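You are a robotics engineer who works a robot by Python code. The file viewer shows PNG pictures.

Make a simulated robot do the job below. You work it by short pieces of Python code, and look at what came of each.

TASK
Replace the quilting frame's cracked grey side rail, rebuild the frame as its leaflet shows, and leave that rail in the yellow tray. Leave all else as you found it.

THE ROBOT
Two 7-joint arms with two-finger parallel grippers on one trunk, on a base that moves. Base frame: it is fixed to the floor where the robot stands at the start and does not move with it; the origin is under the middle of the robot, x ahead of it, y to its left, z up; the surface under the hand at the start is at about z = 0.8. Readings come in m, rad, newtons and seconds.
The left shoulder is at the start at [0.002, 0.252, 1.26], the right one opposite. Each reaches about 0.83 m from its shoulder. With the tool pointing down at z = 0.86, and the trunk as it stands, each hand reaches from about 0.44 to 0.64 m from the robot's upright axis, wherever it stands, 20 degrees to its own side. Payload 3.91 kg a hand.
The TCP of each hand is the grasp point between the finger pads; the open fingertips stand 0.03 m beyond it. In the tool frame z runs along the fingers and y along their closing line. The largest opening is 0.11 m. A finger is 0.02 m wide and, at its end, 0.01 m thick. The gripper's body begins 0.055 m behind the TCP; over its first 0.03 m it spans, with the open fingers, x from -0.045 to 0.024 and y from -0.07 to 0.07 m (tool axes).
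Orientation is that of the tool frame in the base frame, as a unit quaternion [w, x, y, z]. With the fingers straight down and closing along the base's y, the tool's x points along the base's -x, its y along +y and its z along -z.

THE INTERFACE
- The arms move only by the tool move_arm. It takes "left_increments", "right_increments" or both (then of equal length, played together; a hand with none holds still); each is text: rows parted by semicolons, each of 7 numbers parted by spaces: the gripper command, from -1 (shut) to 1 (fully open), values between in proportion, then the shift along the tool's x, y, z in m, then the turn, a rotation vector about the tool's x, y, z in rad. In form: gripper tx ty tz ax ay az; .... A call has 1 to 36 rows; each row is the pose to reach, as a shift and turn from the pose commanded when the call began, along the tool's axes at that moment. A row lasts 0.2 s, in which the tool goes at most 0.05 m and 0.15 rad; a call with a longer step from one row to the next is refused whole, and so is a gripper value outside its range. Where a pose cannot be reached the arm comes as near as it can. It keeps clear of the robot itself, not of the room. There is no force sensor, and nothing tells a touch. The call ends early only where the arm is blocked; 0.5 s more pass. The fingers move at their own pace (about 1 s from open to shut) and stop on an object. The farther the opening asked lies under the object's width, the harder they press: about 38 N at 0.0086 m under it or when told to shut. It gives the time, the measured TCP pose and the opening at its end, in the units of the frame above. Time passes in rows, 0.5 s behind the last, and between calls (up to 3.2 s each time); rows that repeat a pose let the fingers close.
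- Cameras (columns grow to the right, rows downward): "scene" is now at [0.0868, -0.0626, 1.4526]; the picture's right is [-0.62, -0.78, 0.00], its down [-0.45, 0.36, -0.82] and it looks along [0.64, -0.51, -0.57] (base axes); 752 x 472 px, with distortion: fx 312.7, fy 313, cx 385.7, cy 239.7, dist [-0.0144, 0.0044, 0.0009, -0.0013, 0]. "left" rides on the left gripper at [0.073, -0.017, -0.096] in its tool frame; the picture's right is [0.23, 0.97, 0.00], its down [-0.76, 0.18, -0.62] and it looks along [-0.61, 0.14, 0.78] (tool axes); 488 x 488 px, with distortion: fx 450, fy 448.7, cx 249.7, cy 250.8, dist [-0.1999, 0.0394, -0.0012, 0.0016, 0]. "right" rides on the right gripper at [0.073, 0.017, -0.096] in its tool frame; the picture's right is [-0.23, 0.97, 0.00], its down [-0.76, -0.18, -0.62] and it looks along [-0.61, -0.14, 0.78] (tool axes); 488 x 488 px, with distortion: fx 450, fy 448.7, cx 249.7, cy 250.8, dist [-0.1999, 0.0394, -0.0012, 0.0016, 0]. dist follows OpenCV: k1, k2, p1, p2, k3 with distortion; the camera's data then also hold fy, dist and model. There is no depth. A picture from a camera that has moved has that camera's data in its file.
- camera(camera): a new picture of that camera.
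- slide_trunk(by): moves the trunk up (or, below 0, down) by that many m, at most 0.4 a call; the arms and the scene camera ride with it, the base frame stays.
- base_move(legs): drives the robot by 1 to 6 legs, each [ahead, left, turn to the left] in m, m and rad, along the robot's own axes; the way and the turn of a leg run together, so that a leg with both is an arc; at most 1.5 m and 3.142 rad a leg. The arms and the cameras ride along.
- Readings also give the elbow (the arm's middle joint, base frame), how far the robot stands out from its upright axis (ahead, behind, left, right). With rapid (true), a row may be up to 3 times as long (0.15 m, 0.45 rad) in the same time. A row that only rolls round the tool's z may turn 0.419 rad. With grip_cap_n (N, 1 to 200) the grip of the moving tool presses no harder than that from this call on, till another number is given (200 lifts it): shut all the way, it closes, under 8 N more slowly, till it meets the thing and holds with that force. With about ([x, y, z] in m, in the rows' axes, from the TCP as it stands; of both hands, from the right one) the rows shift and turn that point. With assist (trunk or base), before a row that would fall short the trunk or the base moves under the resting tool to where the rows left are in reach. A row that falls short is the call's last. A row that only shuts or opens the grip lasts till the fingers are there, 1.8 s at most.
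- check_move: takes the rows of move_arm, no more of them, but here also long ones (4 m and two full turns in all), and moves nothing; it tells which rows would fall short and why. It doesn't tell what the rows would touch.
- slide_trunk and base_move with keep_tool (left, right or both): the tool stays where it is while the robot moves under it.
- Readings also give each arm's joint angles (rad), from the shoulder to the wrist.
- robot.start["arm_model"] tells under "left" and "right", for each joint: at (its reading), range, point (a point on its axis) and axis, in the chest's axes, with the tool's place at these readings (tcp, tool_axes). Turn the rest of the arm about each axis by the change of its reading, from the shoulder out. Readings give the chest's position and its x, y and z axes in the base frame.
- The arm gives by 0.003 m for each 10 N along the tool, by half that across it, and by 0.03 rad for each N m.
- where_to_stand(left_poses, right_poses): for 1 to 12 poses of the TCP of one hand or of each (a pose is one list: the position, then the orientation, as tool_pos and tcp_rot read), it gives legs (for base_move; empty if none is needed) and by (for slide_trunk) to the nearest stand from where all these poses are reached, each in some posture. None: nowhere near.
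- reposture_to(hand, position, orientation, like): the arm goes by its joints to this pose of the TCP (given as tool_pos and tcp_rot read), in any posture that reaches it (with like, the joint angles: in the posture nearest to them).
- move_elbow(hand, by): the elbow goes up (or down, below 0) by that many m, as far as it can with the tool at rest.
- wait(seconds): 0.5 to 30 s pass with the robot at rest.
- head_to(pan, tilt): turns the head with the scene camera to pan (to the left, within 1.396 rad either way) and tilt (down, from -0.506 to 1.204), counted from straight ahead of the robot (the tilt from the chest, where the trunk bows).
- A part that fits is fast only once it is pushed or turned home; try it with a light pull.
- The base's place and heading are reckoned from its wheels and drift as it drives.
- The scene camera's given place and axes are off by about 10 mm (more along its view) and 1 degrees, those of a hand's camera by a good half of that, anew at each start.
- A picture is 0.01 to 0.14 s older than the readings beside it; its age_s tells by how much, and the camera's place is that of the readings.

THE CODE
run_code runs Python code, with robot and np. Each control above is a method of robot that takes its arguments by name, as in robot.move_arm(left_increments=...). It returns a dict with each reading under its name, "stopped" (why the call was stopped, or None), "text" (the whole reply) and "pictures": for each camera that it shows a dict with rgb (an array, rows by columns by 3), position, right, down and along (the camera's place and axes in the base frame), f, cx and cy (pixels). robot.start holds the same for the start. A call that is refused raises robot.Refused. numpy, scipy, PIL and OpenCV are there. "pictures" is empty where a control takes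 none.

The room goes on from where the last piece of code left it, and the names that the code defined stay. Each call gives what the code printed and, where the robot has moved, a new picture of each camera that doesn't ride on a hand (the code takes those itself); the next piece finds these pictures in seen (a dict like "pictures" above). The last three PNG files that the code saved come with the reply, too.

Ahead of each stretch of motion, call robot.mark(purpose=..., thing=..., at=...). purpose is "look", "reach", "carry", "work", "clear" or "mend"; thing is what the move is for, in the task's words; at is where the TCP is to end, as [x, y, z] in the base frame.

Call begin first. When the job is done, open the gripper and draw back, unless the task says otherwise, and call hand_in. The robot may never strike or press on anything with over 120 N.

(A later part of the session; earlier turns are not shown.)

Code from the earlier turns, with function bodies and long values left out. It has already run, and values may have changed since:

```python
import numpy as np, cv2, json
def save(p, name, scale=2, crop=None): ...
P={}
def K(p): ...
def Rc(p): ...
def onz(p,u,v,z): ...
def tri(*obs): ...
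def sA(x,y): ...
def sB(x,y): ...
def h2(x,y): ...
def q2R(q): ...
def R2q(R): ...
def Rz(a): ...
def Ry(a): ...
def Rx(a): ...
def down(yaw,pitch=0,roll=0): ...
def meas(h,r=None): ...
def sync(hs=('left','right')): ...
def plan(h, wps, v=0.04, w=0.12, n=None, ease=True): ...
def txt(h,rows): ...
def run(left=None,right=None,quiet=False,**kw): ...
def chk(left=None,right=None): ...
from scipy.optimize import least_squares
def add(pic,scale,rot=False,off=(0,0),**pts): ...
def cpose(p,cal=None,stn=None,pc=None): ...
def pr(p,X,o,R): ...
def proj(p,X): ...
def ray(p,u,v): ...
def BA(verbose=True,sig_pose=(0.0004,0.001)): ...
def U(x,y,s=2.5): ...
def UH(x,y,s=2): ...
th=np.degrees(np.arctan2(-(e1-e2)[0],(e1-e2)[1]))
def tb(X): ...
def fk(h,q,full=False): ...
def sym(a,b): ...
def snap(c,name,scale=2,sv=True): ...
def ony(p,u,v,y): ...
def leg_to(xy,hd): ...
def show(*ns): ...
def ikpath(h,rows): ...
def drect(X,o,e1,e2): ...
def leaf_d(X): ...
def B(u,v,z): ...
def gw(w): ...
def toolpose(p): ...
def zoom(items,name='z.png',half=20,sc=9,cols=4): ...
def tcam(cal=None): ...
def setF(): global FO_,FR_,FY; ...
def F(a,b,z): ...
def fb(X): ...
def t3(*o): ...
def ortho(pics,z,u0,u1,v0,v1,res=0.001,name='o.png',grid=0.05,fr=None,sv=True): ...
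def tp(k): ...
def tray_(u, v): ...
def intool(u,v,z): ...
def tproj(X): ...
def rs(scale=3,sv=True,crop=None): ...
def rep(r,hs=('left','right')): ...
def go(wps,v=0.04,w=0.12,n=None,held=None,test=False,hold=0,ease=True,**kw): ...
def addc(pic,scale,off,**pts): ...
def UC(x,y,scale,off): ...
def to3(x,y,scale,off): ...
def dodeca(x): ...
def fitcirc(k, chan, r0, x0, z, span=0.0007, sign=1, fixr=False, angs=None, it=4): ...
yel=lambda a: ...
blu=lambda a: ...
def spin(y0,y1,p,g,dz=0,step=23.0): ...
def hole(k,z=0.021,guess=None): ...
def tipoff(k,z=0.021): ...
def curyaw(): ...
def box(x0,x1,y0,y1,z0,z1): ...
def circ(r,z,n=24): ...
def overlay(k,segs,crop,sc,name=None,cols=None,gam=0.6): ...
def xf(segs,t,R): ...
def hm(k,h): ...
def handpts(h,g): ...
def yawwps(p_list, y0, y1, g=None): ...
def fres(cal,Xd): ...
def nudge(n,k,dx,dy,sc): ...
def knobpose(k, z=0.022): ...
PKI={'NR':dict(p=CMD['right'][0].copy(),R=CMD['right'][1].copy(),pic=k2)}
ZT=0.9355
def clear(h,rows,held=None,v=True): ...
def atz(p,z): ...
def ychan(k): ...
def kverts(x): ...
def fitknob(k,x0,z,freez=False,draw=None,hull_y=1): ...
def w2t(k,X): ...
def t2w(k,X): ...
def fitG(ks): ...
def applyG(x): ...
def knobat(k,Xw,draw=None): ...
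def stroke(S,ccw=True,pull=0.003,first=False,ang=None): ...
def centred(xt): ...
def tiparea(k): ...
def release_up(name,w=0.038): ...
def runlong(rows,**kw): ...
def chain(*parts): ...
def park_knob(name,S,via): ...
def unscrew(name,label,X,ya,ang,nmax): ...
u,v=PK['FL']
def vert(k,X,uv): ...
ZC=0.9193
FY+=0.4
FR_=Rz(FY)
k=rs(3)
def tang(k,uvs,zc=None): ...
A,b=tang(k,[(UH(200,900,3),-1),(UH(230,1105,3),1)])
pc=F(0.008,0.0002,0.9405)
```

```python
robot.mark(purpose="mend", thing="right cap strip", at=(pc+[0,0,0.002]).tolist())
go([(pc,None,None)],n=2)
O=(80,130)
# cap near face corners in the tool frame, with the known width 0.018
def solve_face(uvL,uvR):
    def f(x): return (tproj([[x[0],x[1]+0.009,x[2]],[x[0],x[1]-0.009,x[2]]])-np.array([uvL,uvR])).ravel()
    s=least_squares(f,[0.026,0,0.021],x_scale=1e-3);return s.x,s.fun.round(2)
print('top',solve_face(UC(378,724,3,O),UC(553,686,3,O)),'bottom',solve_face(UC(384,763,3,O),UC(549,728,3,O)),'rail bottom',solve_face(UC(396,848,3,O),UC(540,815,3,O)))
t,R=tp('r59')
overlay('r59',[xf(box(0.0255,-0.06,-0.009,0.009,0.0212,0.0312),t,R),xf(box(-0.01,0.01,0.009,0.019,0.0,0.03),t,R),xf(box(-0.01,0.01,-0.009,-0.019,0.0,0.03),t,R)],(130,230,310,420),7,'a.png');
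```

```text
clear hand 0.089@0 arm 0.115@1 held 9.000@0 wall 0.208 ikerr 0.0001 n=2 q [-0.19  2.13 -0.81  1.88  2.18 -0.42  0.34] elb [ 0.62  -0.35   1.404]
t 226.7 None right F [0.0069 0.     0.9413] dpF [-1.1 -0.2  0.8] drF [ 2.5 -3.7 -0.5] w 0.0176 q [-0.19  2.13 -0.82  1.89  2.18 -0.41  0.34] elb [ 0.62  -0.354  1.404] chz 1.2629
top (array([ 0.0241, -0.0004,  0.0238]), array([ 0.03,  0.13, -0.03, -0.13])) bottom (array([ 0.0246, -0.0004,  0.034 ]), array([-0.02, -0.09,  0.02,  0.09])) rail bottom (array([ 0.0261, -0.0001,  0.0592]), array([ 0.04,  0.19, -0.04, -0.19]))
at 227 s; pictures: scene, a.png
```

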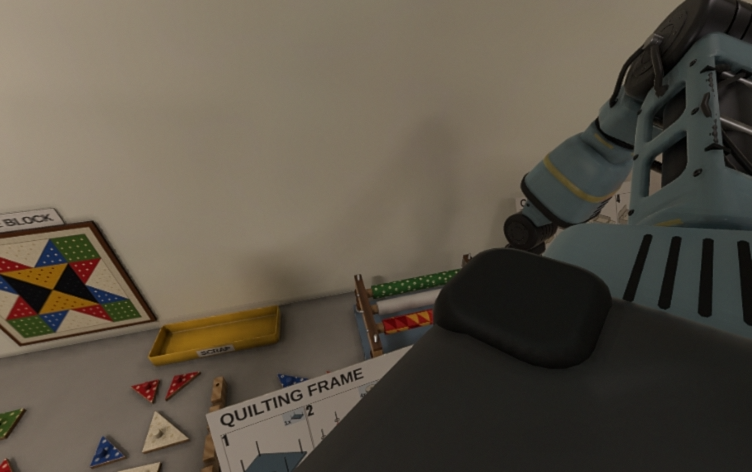

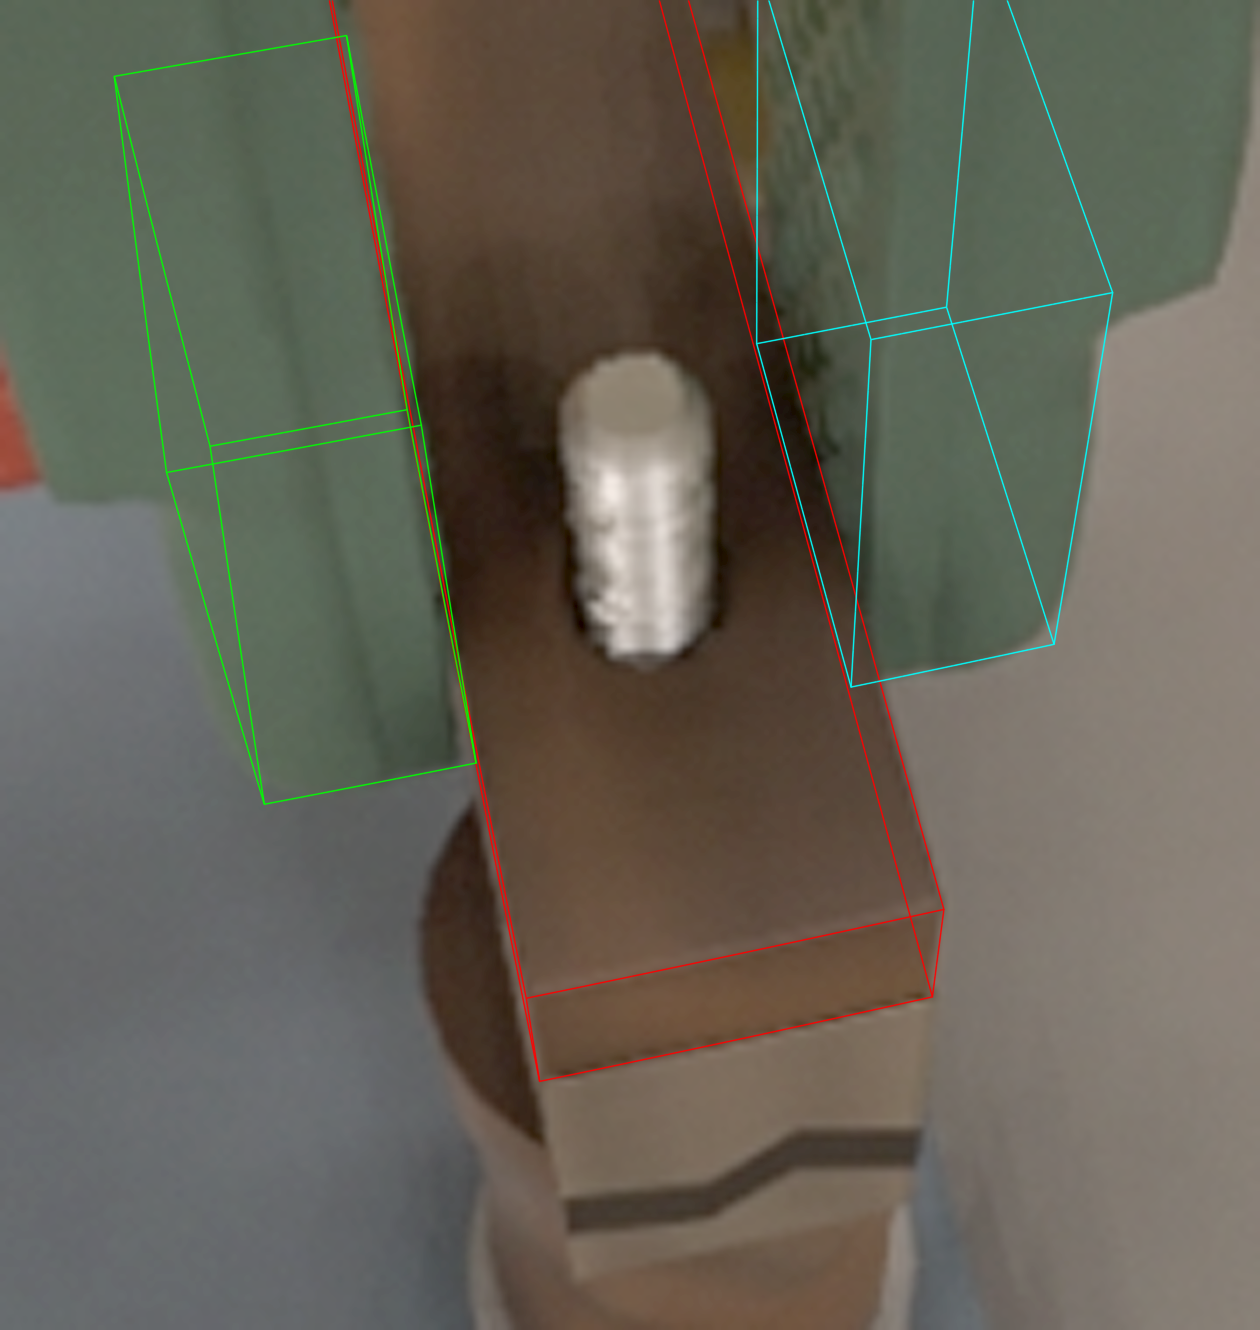

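```python
pc2=pc+[0,0,0.0025]
run(right=[(pc,down(FY),gw(0.026)),(pc2,down(FY),gw(0.026)),(pc2,down(FY),gw(0.026)),(pc2,down(FY),-1)]);k1=rs(3,crop=(80,130,380,440))
go([(pc2+[0,0,0.005],None,None)],n=2);k2=rs(3,crop=(80,130,380,440))
```

```text
t 228.2 None right F [ 0.0072 -0.0006  0.9451] dpF [-0.8 -0.8  2.1] drF [ 5.4  4.7 -2.5] w 0.017 q [-0.17  2.13 -0.82  1.89  2.19 -0.43  0.33] elb [ 0.616 -0.354  1.407] chz 1.2628
r61 cam-tool F [0.008  0.0001 0.9417] dpF [ 0.  -0.1 -1.3] drF [ 5.3  2.3 -1. ]
clear hand 0.088@1 arm 0.117@0 held 9.000@0 wall 0.208 ikerr 0.0000 n=2 q [-0.17  2.14 -0.83  1.89  2.19 -0.43  0.33] elb [ 0.616 -0.351  1.41 ]
t 228.9 None right F [ 0.0073 -0.001   0.9483] dpF [-0.7 -1.2  0.3] drF [ 5.4  4.7 -2.5] w 0.017 q [-0.15  2.14 -0.83  1.9   2.2  -0.44  0.33] elb [ 0.614 -0.356  1.411] chz 1.2628
r62 cam-tool F [ 0.0086 -0.001   0.9482] dpF [ 0.6 -1.2  0.2] drF [6.  3.1 0. ]
at 229 s; pictures: scene, r61.png, r62.png
```

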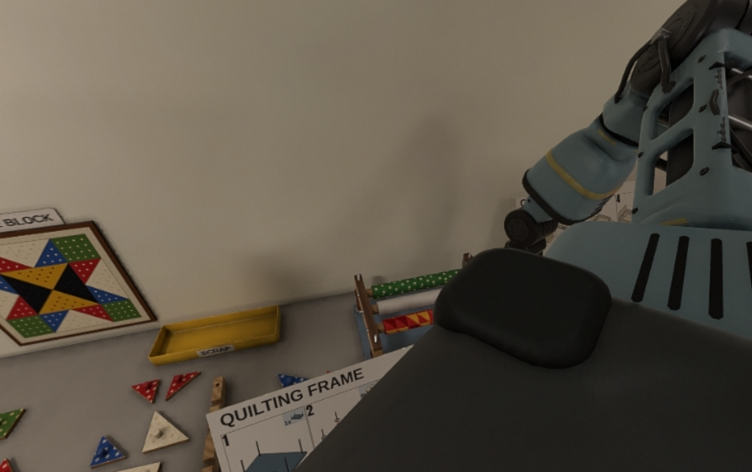

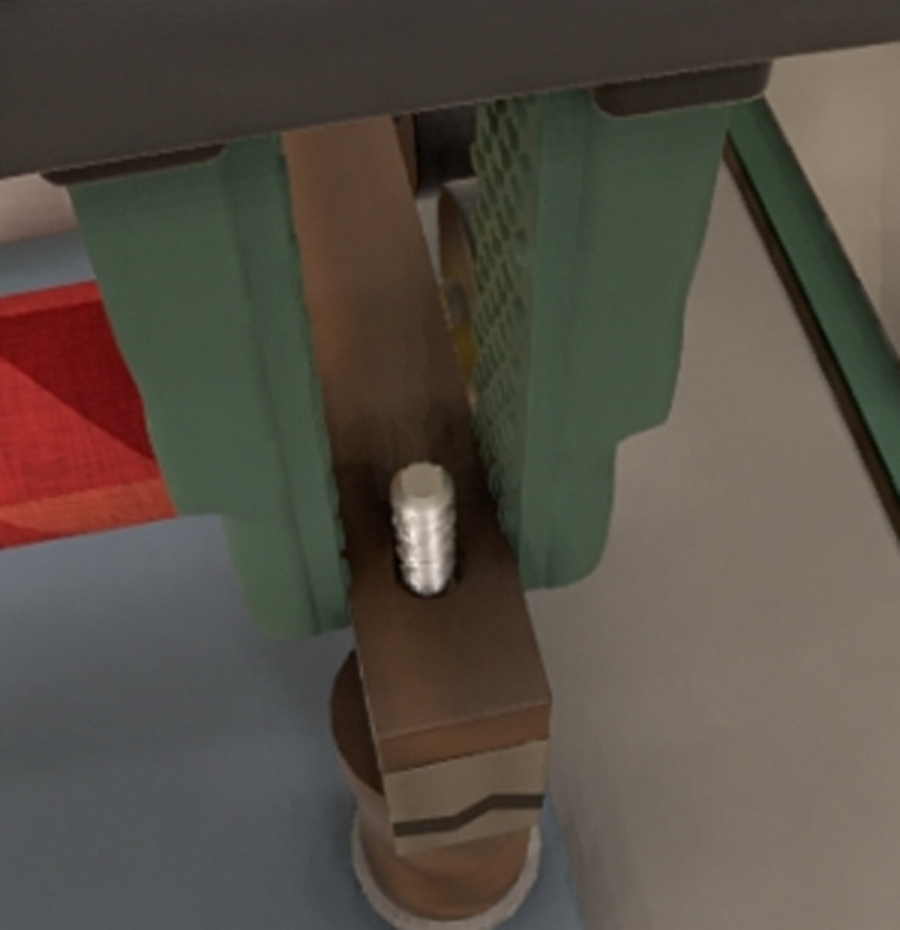

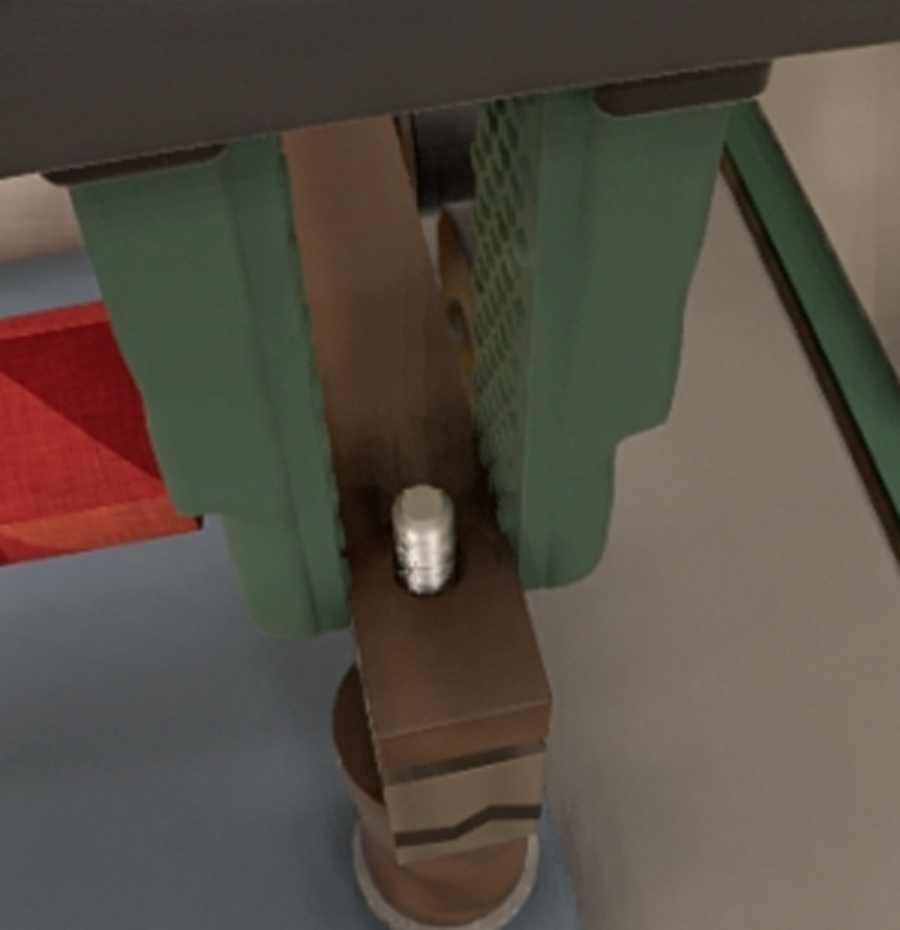

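```python
robot.mark(purpose="carry", thing="right cap strip", at=B(0.703,-0.41,0.833).tolist())
go([(pc2+[0,0,0.042],None,None)],v=0.007);k2=rs(3,crop=(80,130,380,440))
snap('scene','s6',sv=False);a=np.clip((P['s6']['rgb']/255.)**0.6*255,0,255).astype(np.uint8);save(a[200:300,420:560],'a.png',7)
```

```text
clear hand 0.088@2 arm 0.119@0 held 9.000@0 wall 0.208 ikerr 0.0001 n=7 q [-0.05  2.21 -0.88  1.93  2.25 -0.5   0.28] elb [ 0.596 -0.35   1.435]
t 230.8 None right F [ 0.0078 -0.0001  0.986 ] dpF [-0.2 -0.3  1. ] drF [ 5.4  4.7 -2.5] w 0.017 q [-0.07  2.22 -0.87  1.93  2.28 -0.5   0.26] elb [ 0.599 -0.348  1.436] chz 1.2635
r63 cam-tool F [0.0092 0.0007 0.9856] dpF [1.2 0.5 0.6] drF [ 8.5  2.  -1.3]
at 231 s; pictures: scene, r63.png, a.png
```

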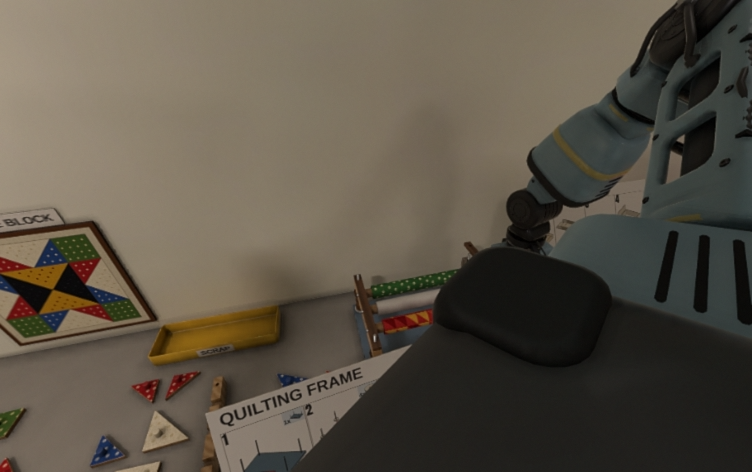

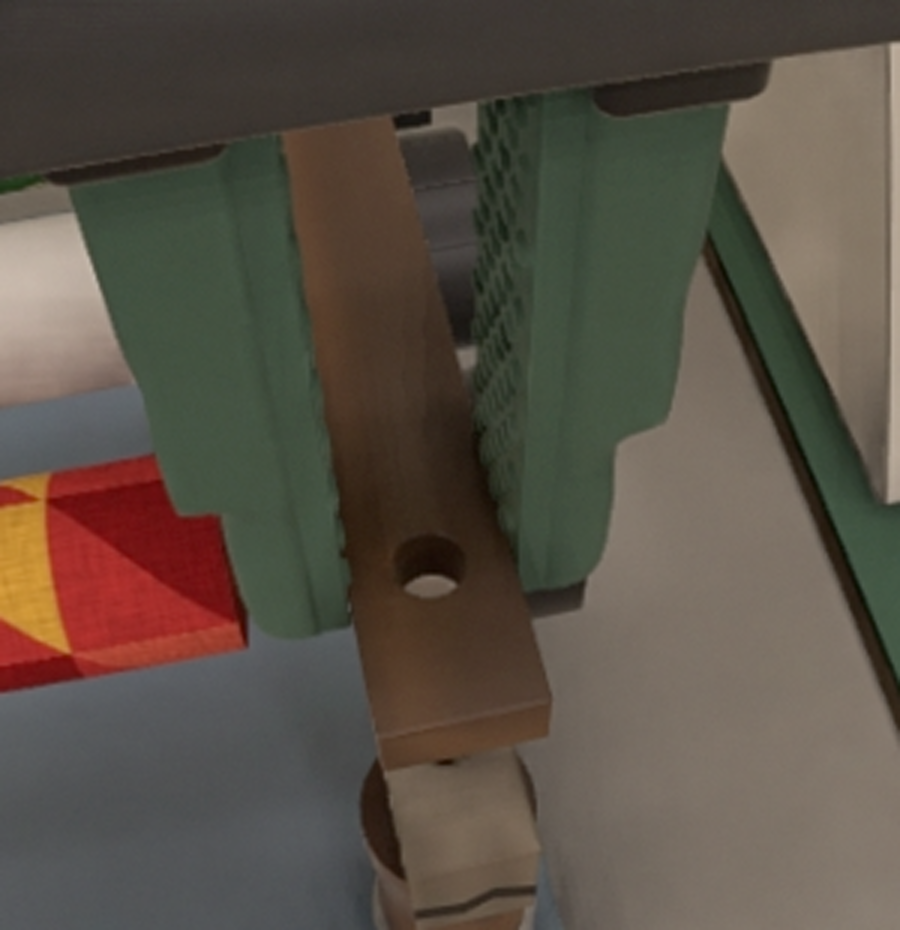

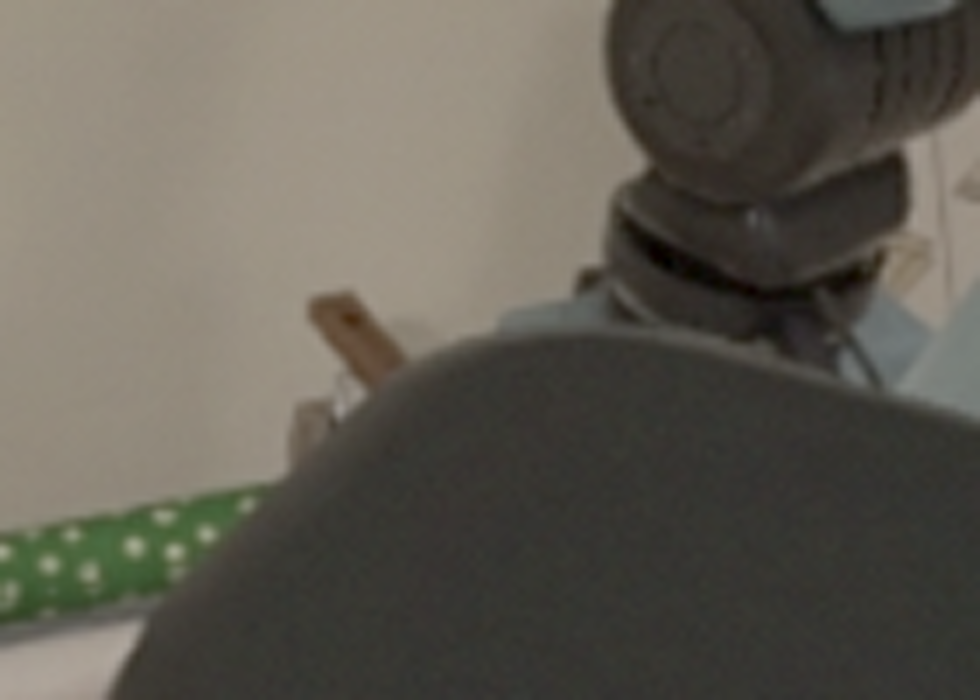

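```python
CAPREF={'R':'r63'}
u,v=0.704,-0.411
rows=chain(lambda:plan('right',[(B(0.73,-0.395,0.98),down(th),None),(B(u,v,0.94),None,None),(B(u,v,0.855),None,None)],v=0.035),[(B(u,v,z),down(th),-1) for z in(0.845,0.838,0.835,0.8335)])
cc=clear('right',rows);run(right=rows);k=rs(3)
```

```text
clear hand 0.101@0 arm 0.139@0 held 9.000@0 wall 0.214 ikerr 0.0001 n=12 q [-0.13  1.83 -1.1   1.7   2.11 -0.26  0.19] elb [ 0.608 -0.403  1.317]
t 233.4 None right F [-0.0505 -0.0875  0.834 ] dpF [-0.2 -1.   0.5] drF [-2.  -0.2  1.2] w 0.017 q [-0.09  1.83 -1.12  1.7   2.09 -0.26  0.21] elb [ 0.604 -0.406  1.315] chz 1.2633
r64 cam-tool F [-0.0508 -0.0876  0.8332] dpF [-0.5 -1.2 -0.3] drF [-0.5 -2.  -2. ]
at 233 s; pictures: scene, r64.png
```

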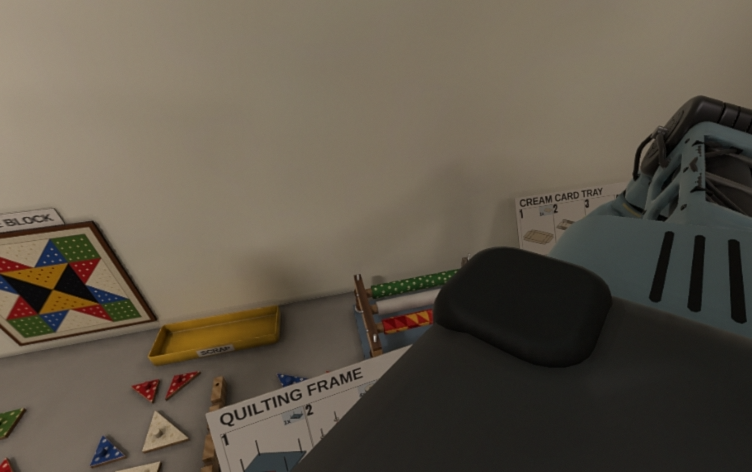

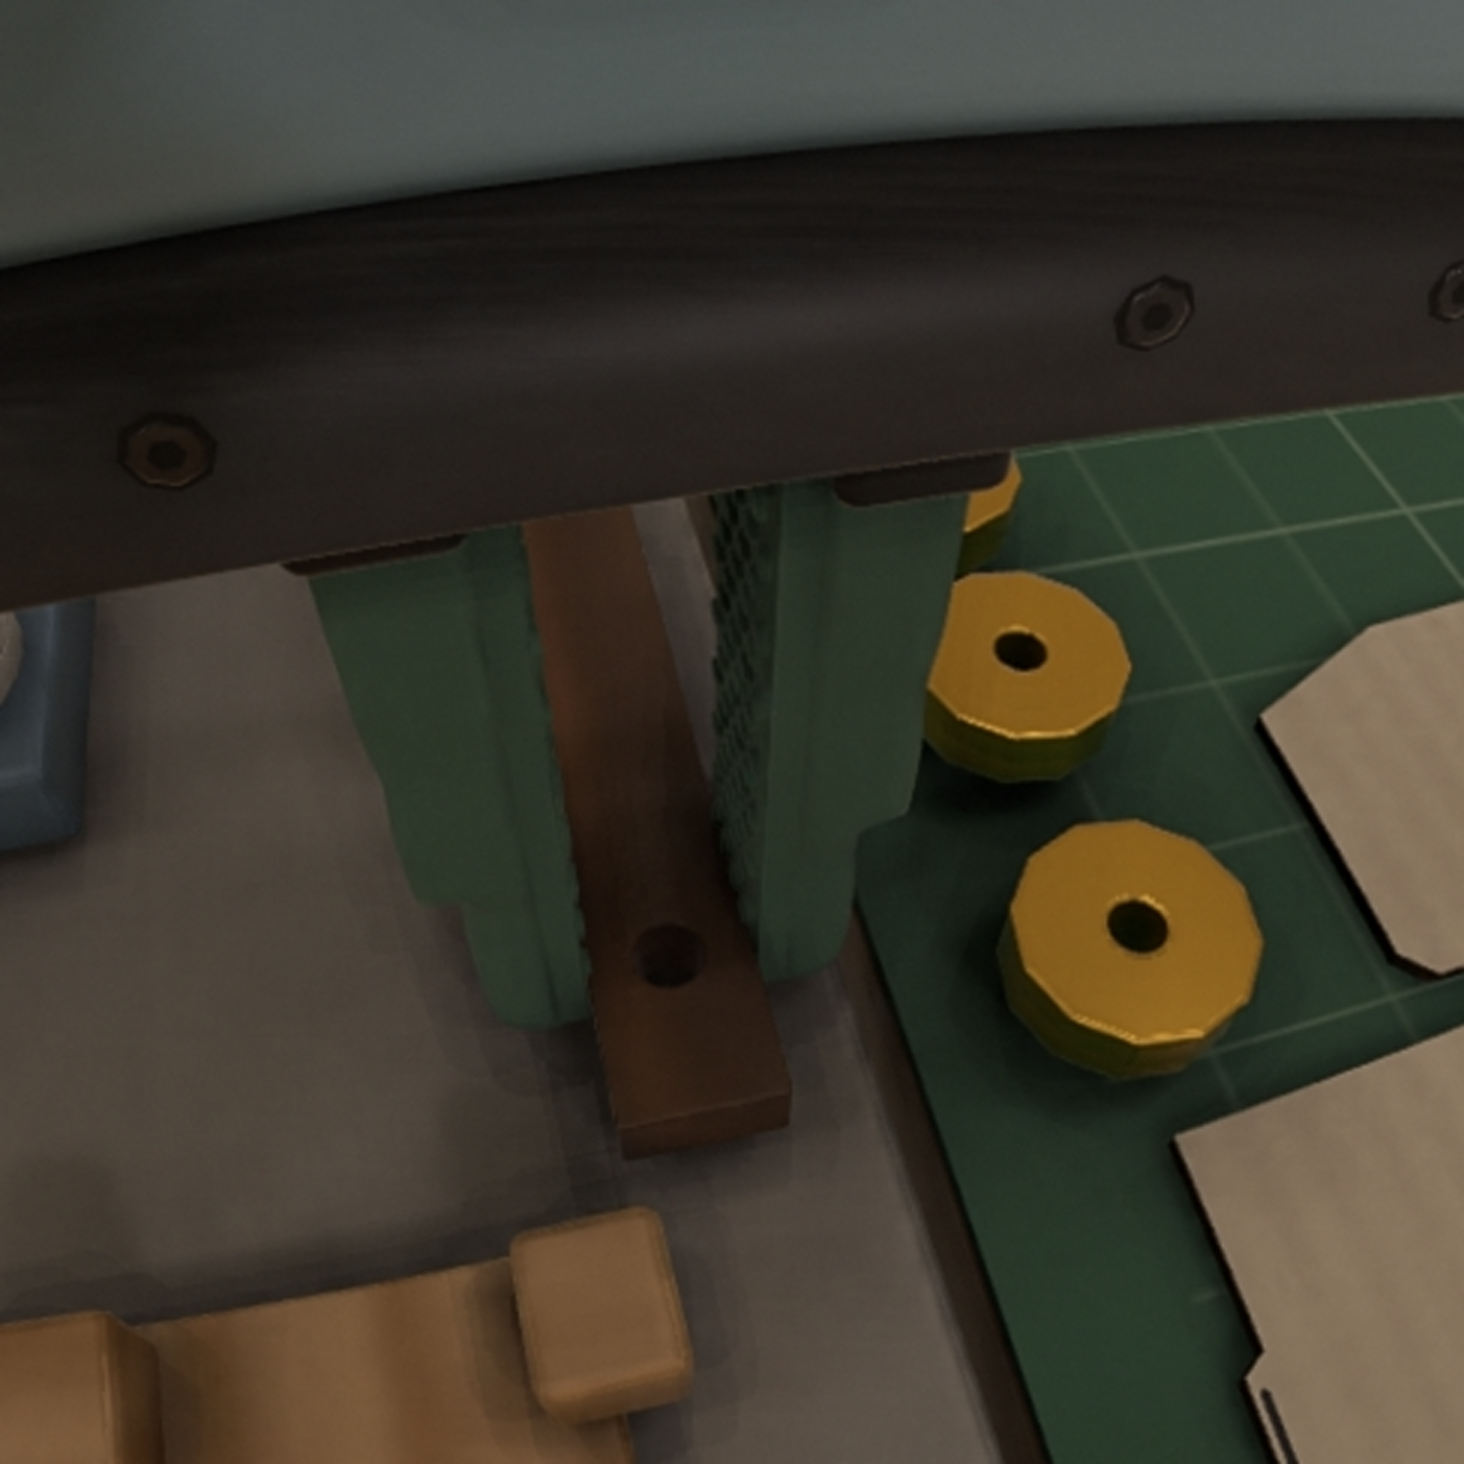

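```python
go([(B(u,v,0.832),None,None)],n=1);k=rs(sv=False)
robot.mark(purpose="clear", thing="right cap strip", at=B(u,v,0.92).tolist())
release_up('capR',0.028)
zoom([(kk,UH(670,955,3)) for kk in ('r64',k,PKI['capR']['pic'])],half=80,sc=3,cols=3)
rows=plan('right',[(B(u,v,0.87),None,None),(B(0.715,-0.40,0.99),None,None),(B(0.76,-0.25,1.01),None,None),(F(0.008,0.3,1.01),down(FY),None),(F(0.008,0.3,0.985),None,None)])
cc=clear('right',rows);print(np.array([x[0] for x in ikpath('right',rows)]).round(2))
```

```text
clear hand 0.115@0 arm 0.141@0 held 9.000@0 wall 0.264 ikerr 0.0000 n=1 q [-0.09  1.83 -1.12  1.69  2.08 -0.26  0.21] elb [ 0.606 -0.405  1.315]
t 234.0 None right F [-0.0509 -0.0871  0.8326] dpF [-0.6 -0.7  0.6] drF [-2.  -0.2  1.2] w 0.017 q [-0.1   1.83 -1.12  1.7   2.08 -0.26  0.21] elb [ 0.607 -0.408  1.314] chz 1.2633
r65 cam-tool F [-0.0508 -0.0881  0.8332] dpF [-0.5 -1.7  1.2] drF [-2.2 -1.8 -0.8]
r66 cam-tool F [-0.0507 -0.0881  0.8332] dpF [-0.4 -1.6  1.2] drF [-2.2 -1.8 -0.8]
clear hand 0.043@9 arm 0.108@15 held 9.000@0 wall 0.208 ikerr 0.0003 n=16 q [-0.68  2.57  0.07  2.02  2.06 -0.51  1.23] elb [ 0.678 -0.169  1.436]
[[-0.05  1.88 -1.16  1.74  2.14 -0.27  0.17]
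 [ 0.03  1.99 -1.21  1.81  2.21 -0.31  0.11]
 [ 0.1   2.08 -1.23  1.87  2.25 -0.36  0.08]
 [ 0.16  2.17 -1.24  1.91  2.29 -0.43  0.05]
 [ 0.16  2.24 -1.19  1.95  2.31 -0.48  0.08]
 [ 0.06  2.26 -1.05  2.    2.29 -0.46  0.2 ]
 [-0.04  2.29 -0.91  2.03  2.28 -0.46  0.31]
 [-0.13  2.33 -0.78  2.05  2.28 -0.46  0.41]
 [-0.21  2.37 -0.65  2.06  2.29 -0.46  0.5 ]
 [-0.3   2.43 -0.54  2.09  2.3  -0.42  0.59]
 [-0.38  2.49 -0.43  2.11  2.32 -0.4   0.68]
 [-0.45  2.56 -0.32  2.11  2.35 -0.39  0.76]
 [-0.5   2.57 -0.19  2.1   2.25 -0.44  0.93]
 [-0.55  2.57 -0.06  2.07  2.17 -0.5   1.08]
 [-0.63  2.57  0.06  2.04  2.11 -0.54  1.2 ]
 [-0.68  2.57  0.07  2.02  2.06 -0.51  1.23]]
at 235 s; pictures: scene, z.png
```

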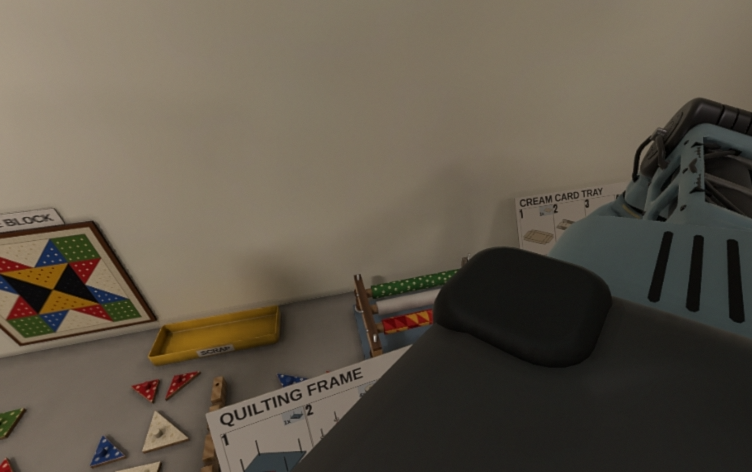

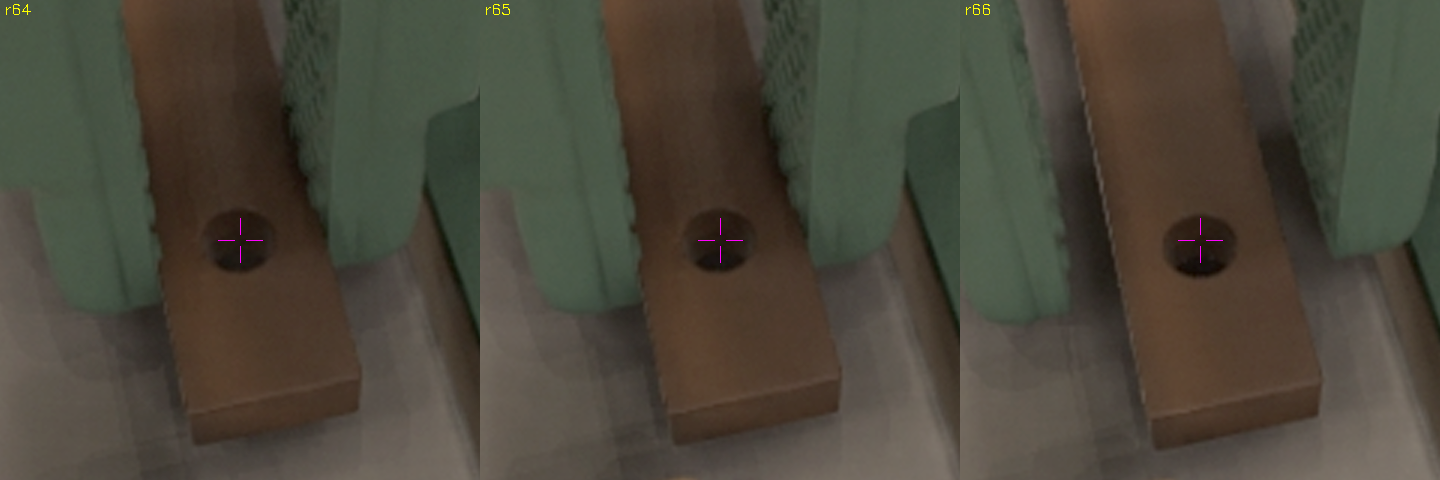

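```python
robot.mark(purpose="reach", thing="left cap strip", at=F(0.012,0.3,0.943).tolist())
rows=plan('right',[(B(u,v,0.87),None,None),(B(0.715,-0.40,0.99),None,None),(B(0.76,-0.25,1.01),None,None),(F(0.02,0.3,1.01),down(FY),None),(F(0.02,0.3,0.985),None,None)])
c_=chk(right=rows)
if 'every row' in c_['text']:
    run(right=rows);k=rs(3)
    ortho([k],ZC,-0.03,0.13,0.25,0.35,0.0002,'a.png',0.01,fr=True);
```

```text
every row is in reach
t 238.3 None right F [0.0196 0.2991 0.9858] dpF [-0.4 -0.9  0.8] drF [ 2.2 -1.7 -0.5] w 0.0277 q [-0.72  2.32  0.28  1.99  1.82 -0.77  1.35] elb [ 0.691 -0.232  1.392] chz 1.2611
r67 cam-tool F [0.0191 0.299  0.9851] dpF [-0.9 -1.   0.1] drF [ 2.5 -0.8  0.5]
at 238 s; pictures: scene, r67.png, a.png
```

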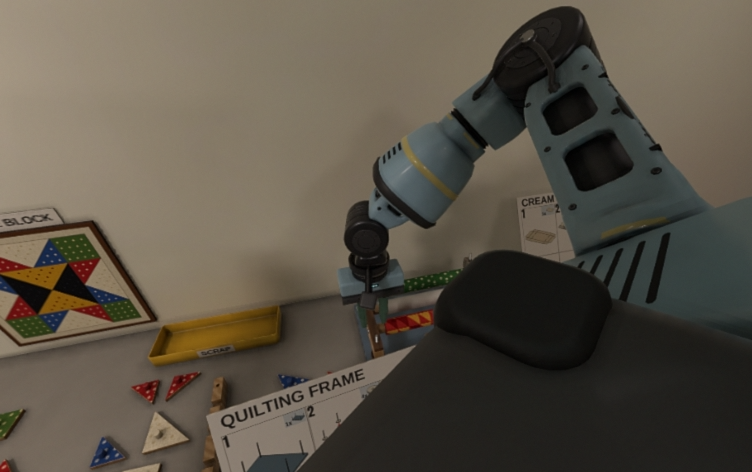

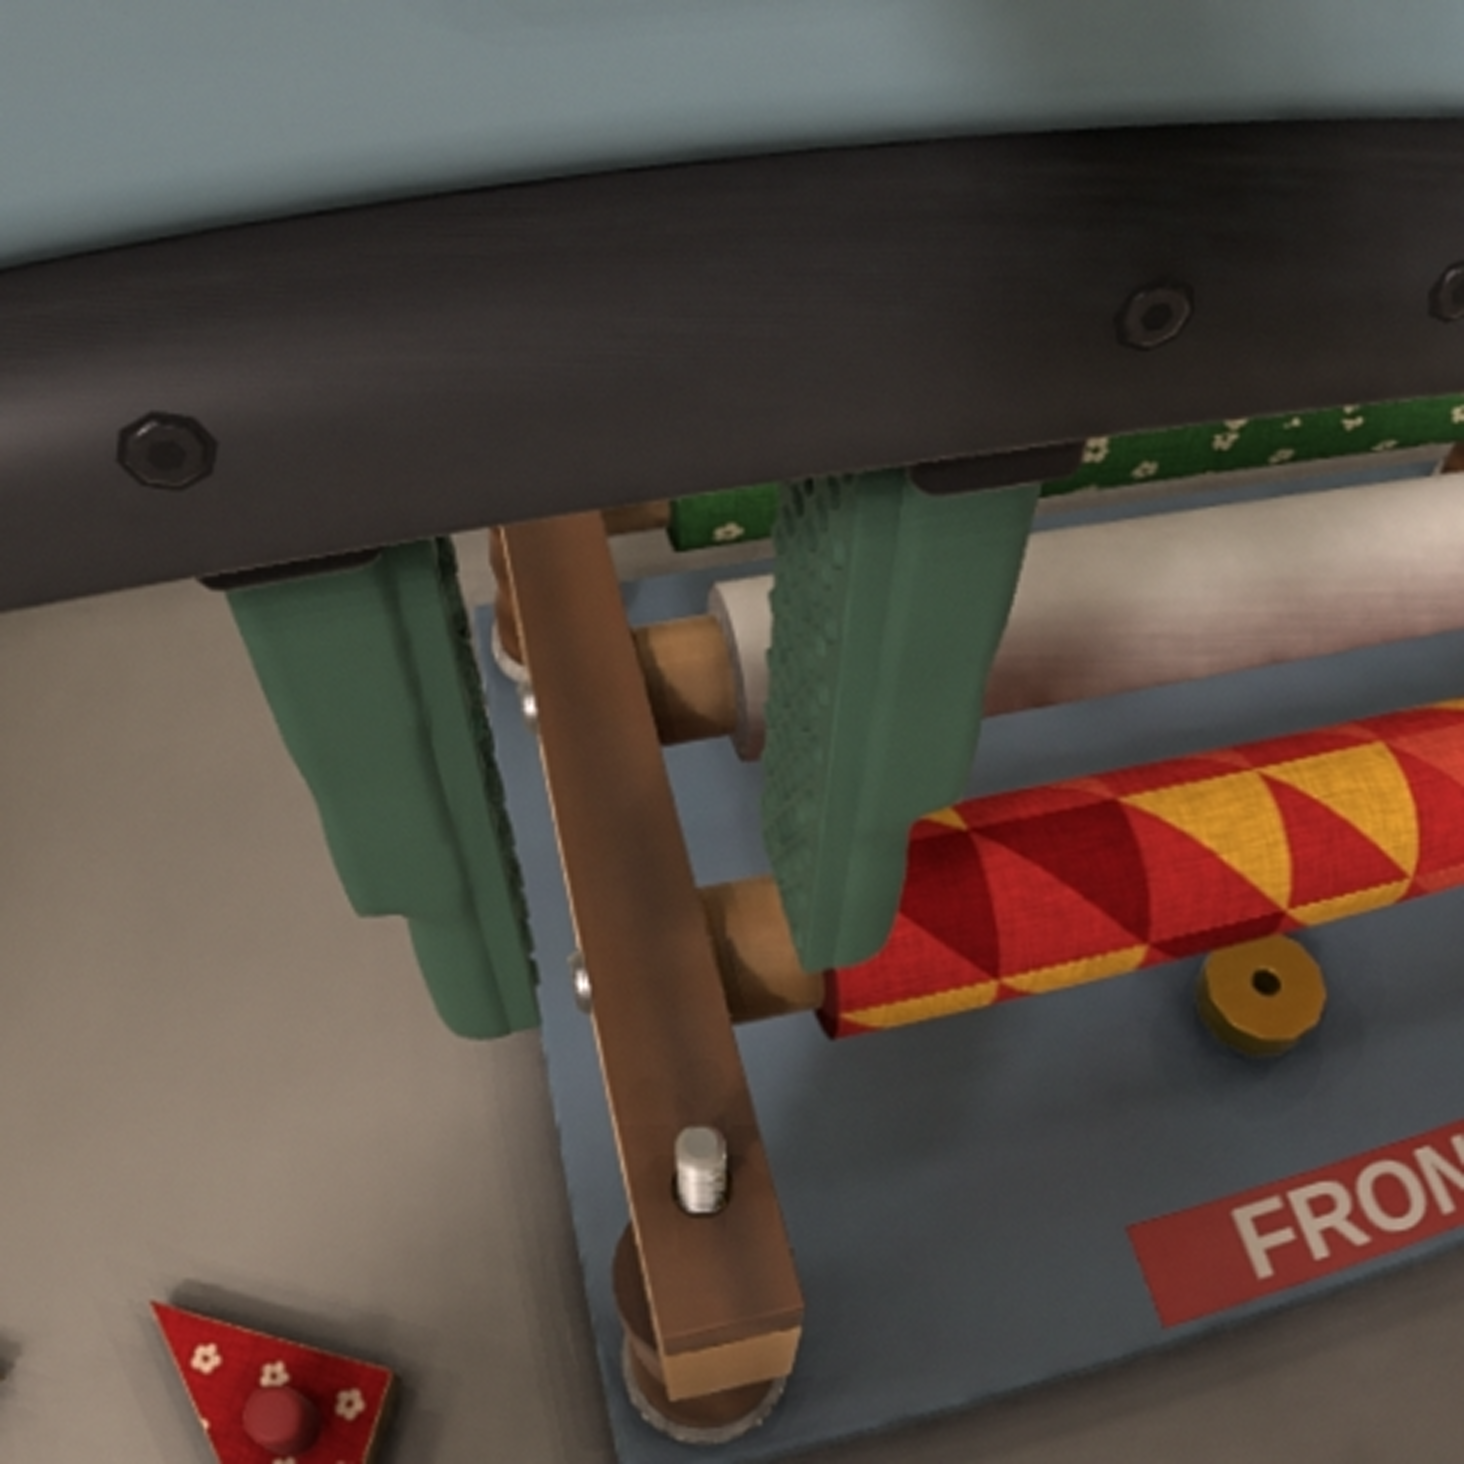

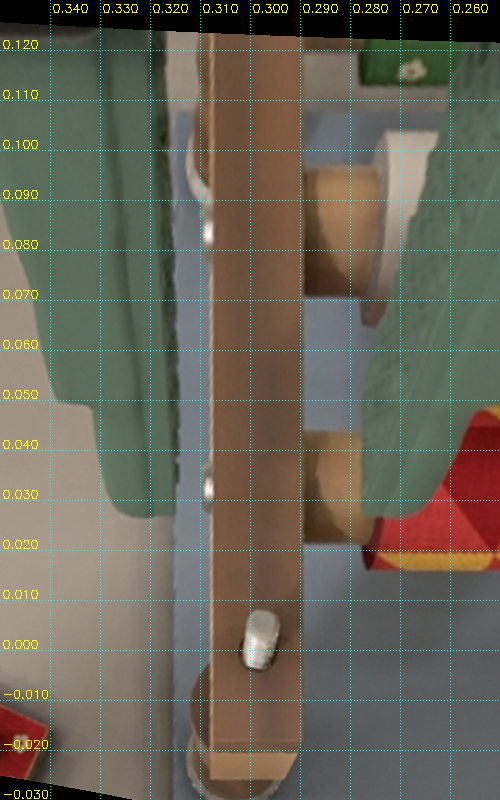

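```python
pc=F(0.011,0.2993,0.943)
go([(pc+[0,0,0.02],None,None),(pc,None,None)],v=0.012)
run(right=[(pc,down(FY),-1)]);k1=rs(sv=False)
robot.mark(purpose="carry", thing="left cap strip", at=B(0.782,-0.535,0.832).tolist())
go([(pc+[0,0,0.006],None,None)],n=2);k2=rs(sv=False)
zoom([(kk,UH(680,1000,3)) for kk in (k1,k2)],half=110,sc=3,cols=2)
```

```text
clear hand 0.043@2 arm 0.089@4 held 9.000@0 wall 0.205 ikerr 0.0001 n=5 q [-0.84  2.36  0.27  1.98  1.73 -0.66  1.43] elb [ 0.704 -0.212  1.372]
t 239.6 None right F [0.0115 0.2985 0.9447] dpF [ 0.5 -0.8  1.7] drF [ 2.2 -1.7 -0.5] w 0.0277 q [-0.84  2.35  0.27  1.98  1.73 -0.66  1.43] elb [ 0.702 -0.212  1.373] chz 1.2611
t 240.5 None right F [0.0116 0.2987 0.9447] dpF [ 0.6 -0.6  1.7] drF [ 2.2 -1.7 -0.5] w 0.0168 q [-0.84  2.35  0.27  1.98  1.73 -0.66  1.43] elb [ 0.702 -0.212  1.373] chz 1.2611
r68 cam-tool F [0.0087 0.2996 0.9435] dpF [-2.3  0.3  0.5] drF [ 2.  -1.2  1.6]
clear hand 0.044@1 arm 0.090@0 held 9.000@0 wall 0.212 ikerr 0.0000 n=2 q [-0.82  2.35  0.27  1.99  1.74 -0.68  1.42] elb [ 0.702 -0.215  1.375]
t 241.2 None right F [0.01   0.2993 0.9504] dpF [-1.  -0.   1.4] drF [ 2.   0.3 -0.5] w 0.0168 q [-0.82  2.35  0.27  1.99  1.74 -0.68  1.43] elb [ 0.7   -0.216  1.378] chz 1.2611
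r69 cam-tool F [0.0103 0.3002 0.9494] dpF [-0.7  0.9  0.4] drF [ 3.4 -3.1 -0.5]
at 241 s; pictures: scene, z.png
```

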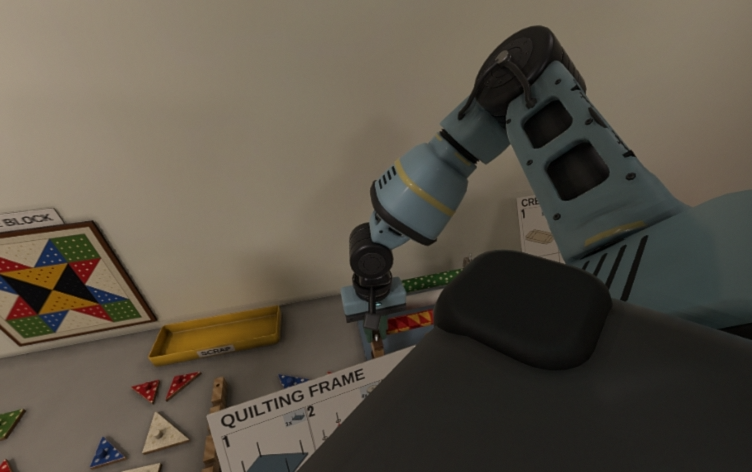

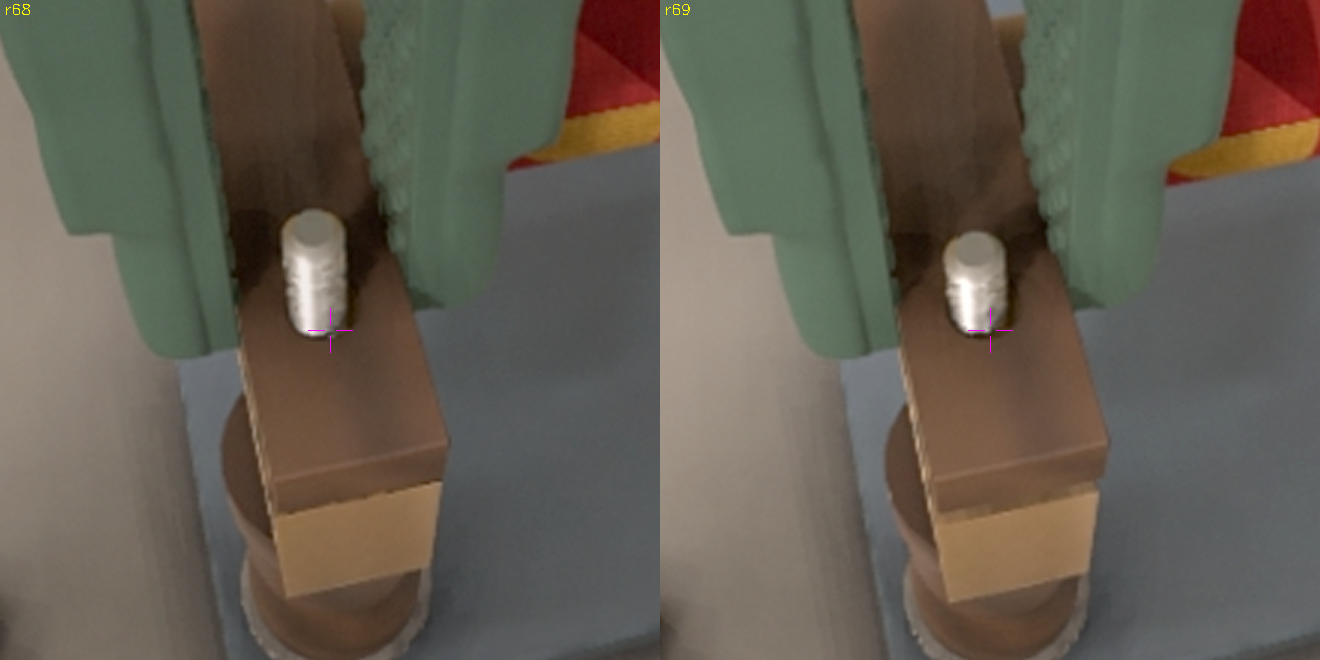

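```python
go([(pc+[0,0,0.044],None,None)],v=0.007);k2=rs(2,crop=(80,130,380,440));CAPREF['L']=k2
ortho(['s2','r3','r45'],0.80,0.6,0.9,-0.85,-0.35,0.0005,'b.png');
snap('scene','s7',sv=False);a=np.clip((P['s7']['rgb']/255.)**0.6*255,0,255).astype(np.uint8);save(a[220:370,320:440],'a.png',5)
```

```text
clear hand 0.043@2 arm 0.093@0 held 9.000@0 wall 0.212 ikerr 0.0001 n=7 q [-0.71  2.32  0.27  2.02  1.8  -0.76  1.37] elb [ 0.69  -0.233  1.394]
t 243.1 None right F [0.0093 0.2979 0.9879] dpF [-1.7 -1.4  0.9] drF [ 2.   0.3 -0.5] w 0.0168 q [-0.7   2.32  0.27  2.03  1.8  -0.77  1.38] elb [ 0.689 -0.235  1.397] chz 1.2611
r70 cam-tool F [0.0106 0.2986 0.9879] dpF [-0.4 -0.7  0.9] drF [ 3.  -0.2  0.4]
at 243 s; pictures: scene, r70.png, b.png, a.png
```

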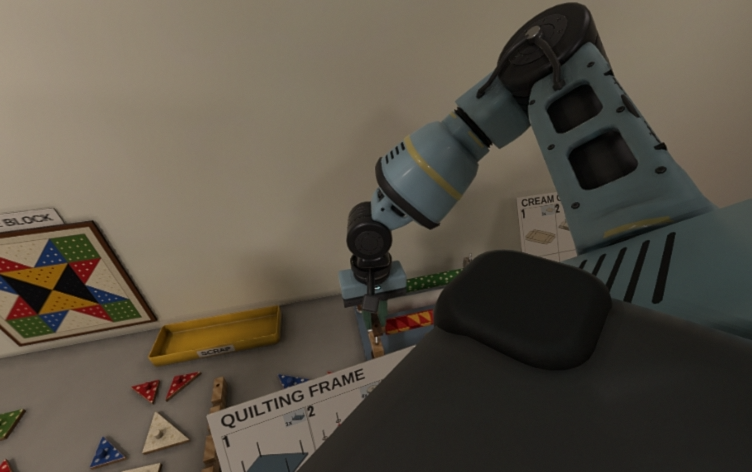

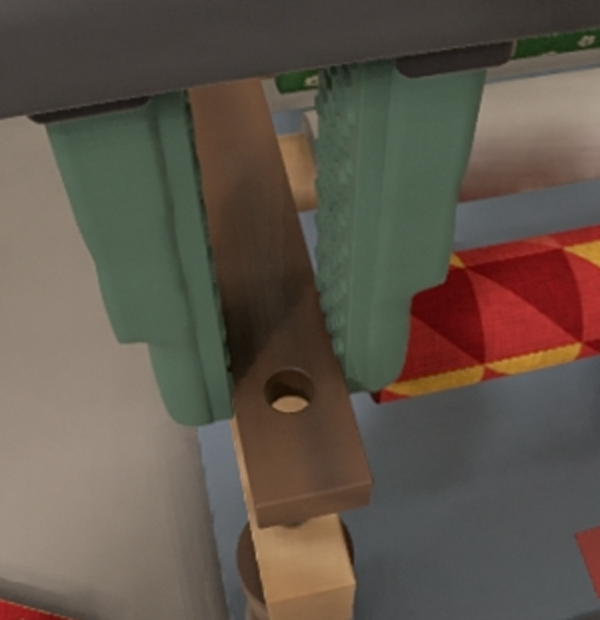

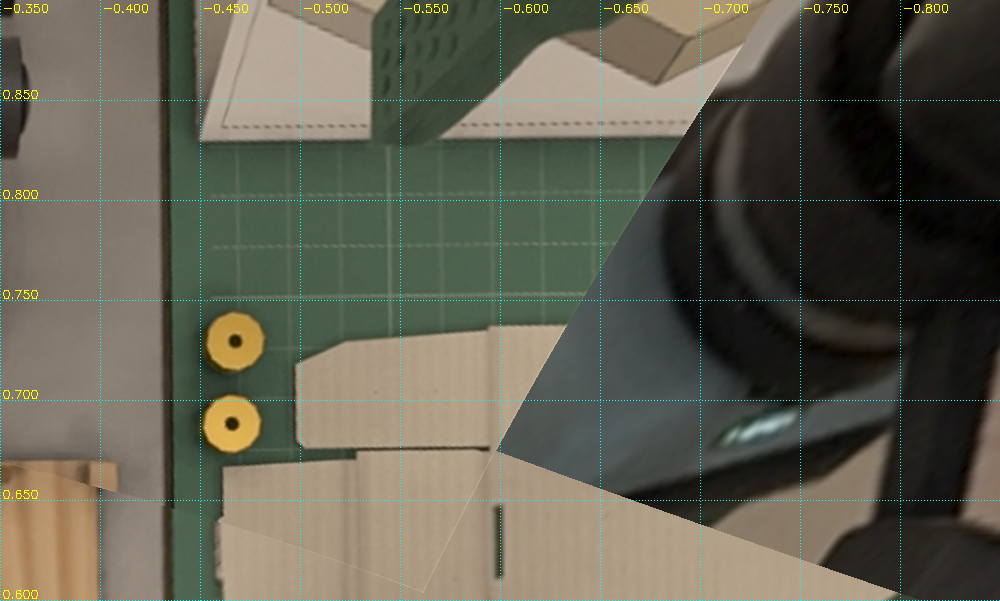

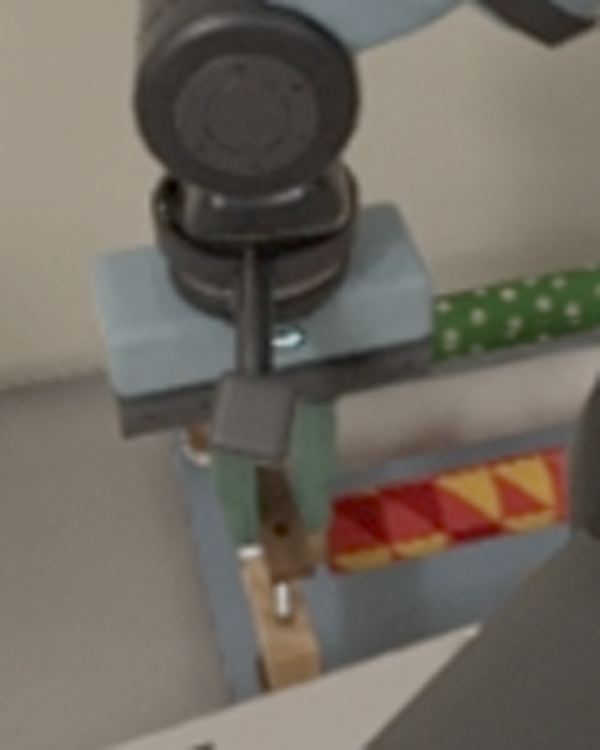

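```python
HC=np.array([[x,0,0.029,0.011] for x in np.linspace(0.025,-0.195,12)])
u,v=0.779,-0.535
go([(B(0.765,-0.06,1.0),down(th-15),None),(B(0.775,-0.28,1.0),down(th-85),None),(B(u,-0.47,0.995),down(th-90),None),(B(u,v,0.96),None,None)],w=0.14,held=HC)
k=rs(2)
```

```text
clear hand 0.051@0 arm 0.114@0 held 0.065@8 wall 0.181 ikerr 0.0000 n=19 q [ 0.54  1.92 -1.45  1.26  2.41 -0.84  1.22] elb [ 0.558 -0.432  1.34 ]
t 247.5 None right F [ 0.021  -0.2128  0.9625] dpF [-0.7 -0.6  2.5] drF [-4.1 -1.9  2.2] w 0.0168 q [ 0.54  1.92 -1.46  1.26  2.4  -0.84  1.22] elb [ 0.559 -0.433  1.34 ] chz 1.2613
r71 cam-tool F [ 0.022  -0.2123  0.9613] dpF [ 0.3 -0.1  1.3] drF [-3.3 -2.4  2.9]
at 247 s; pictures: scene, r71.png
```

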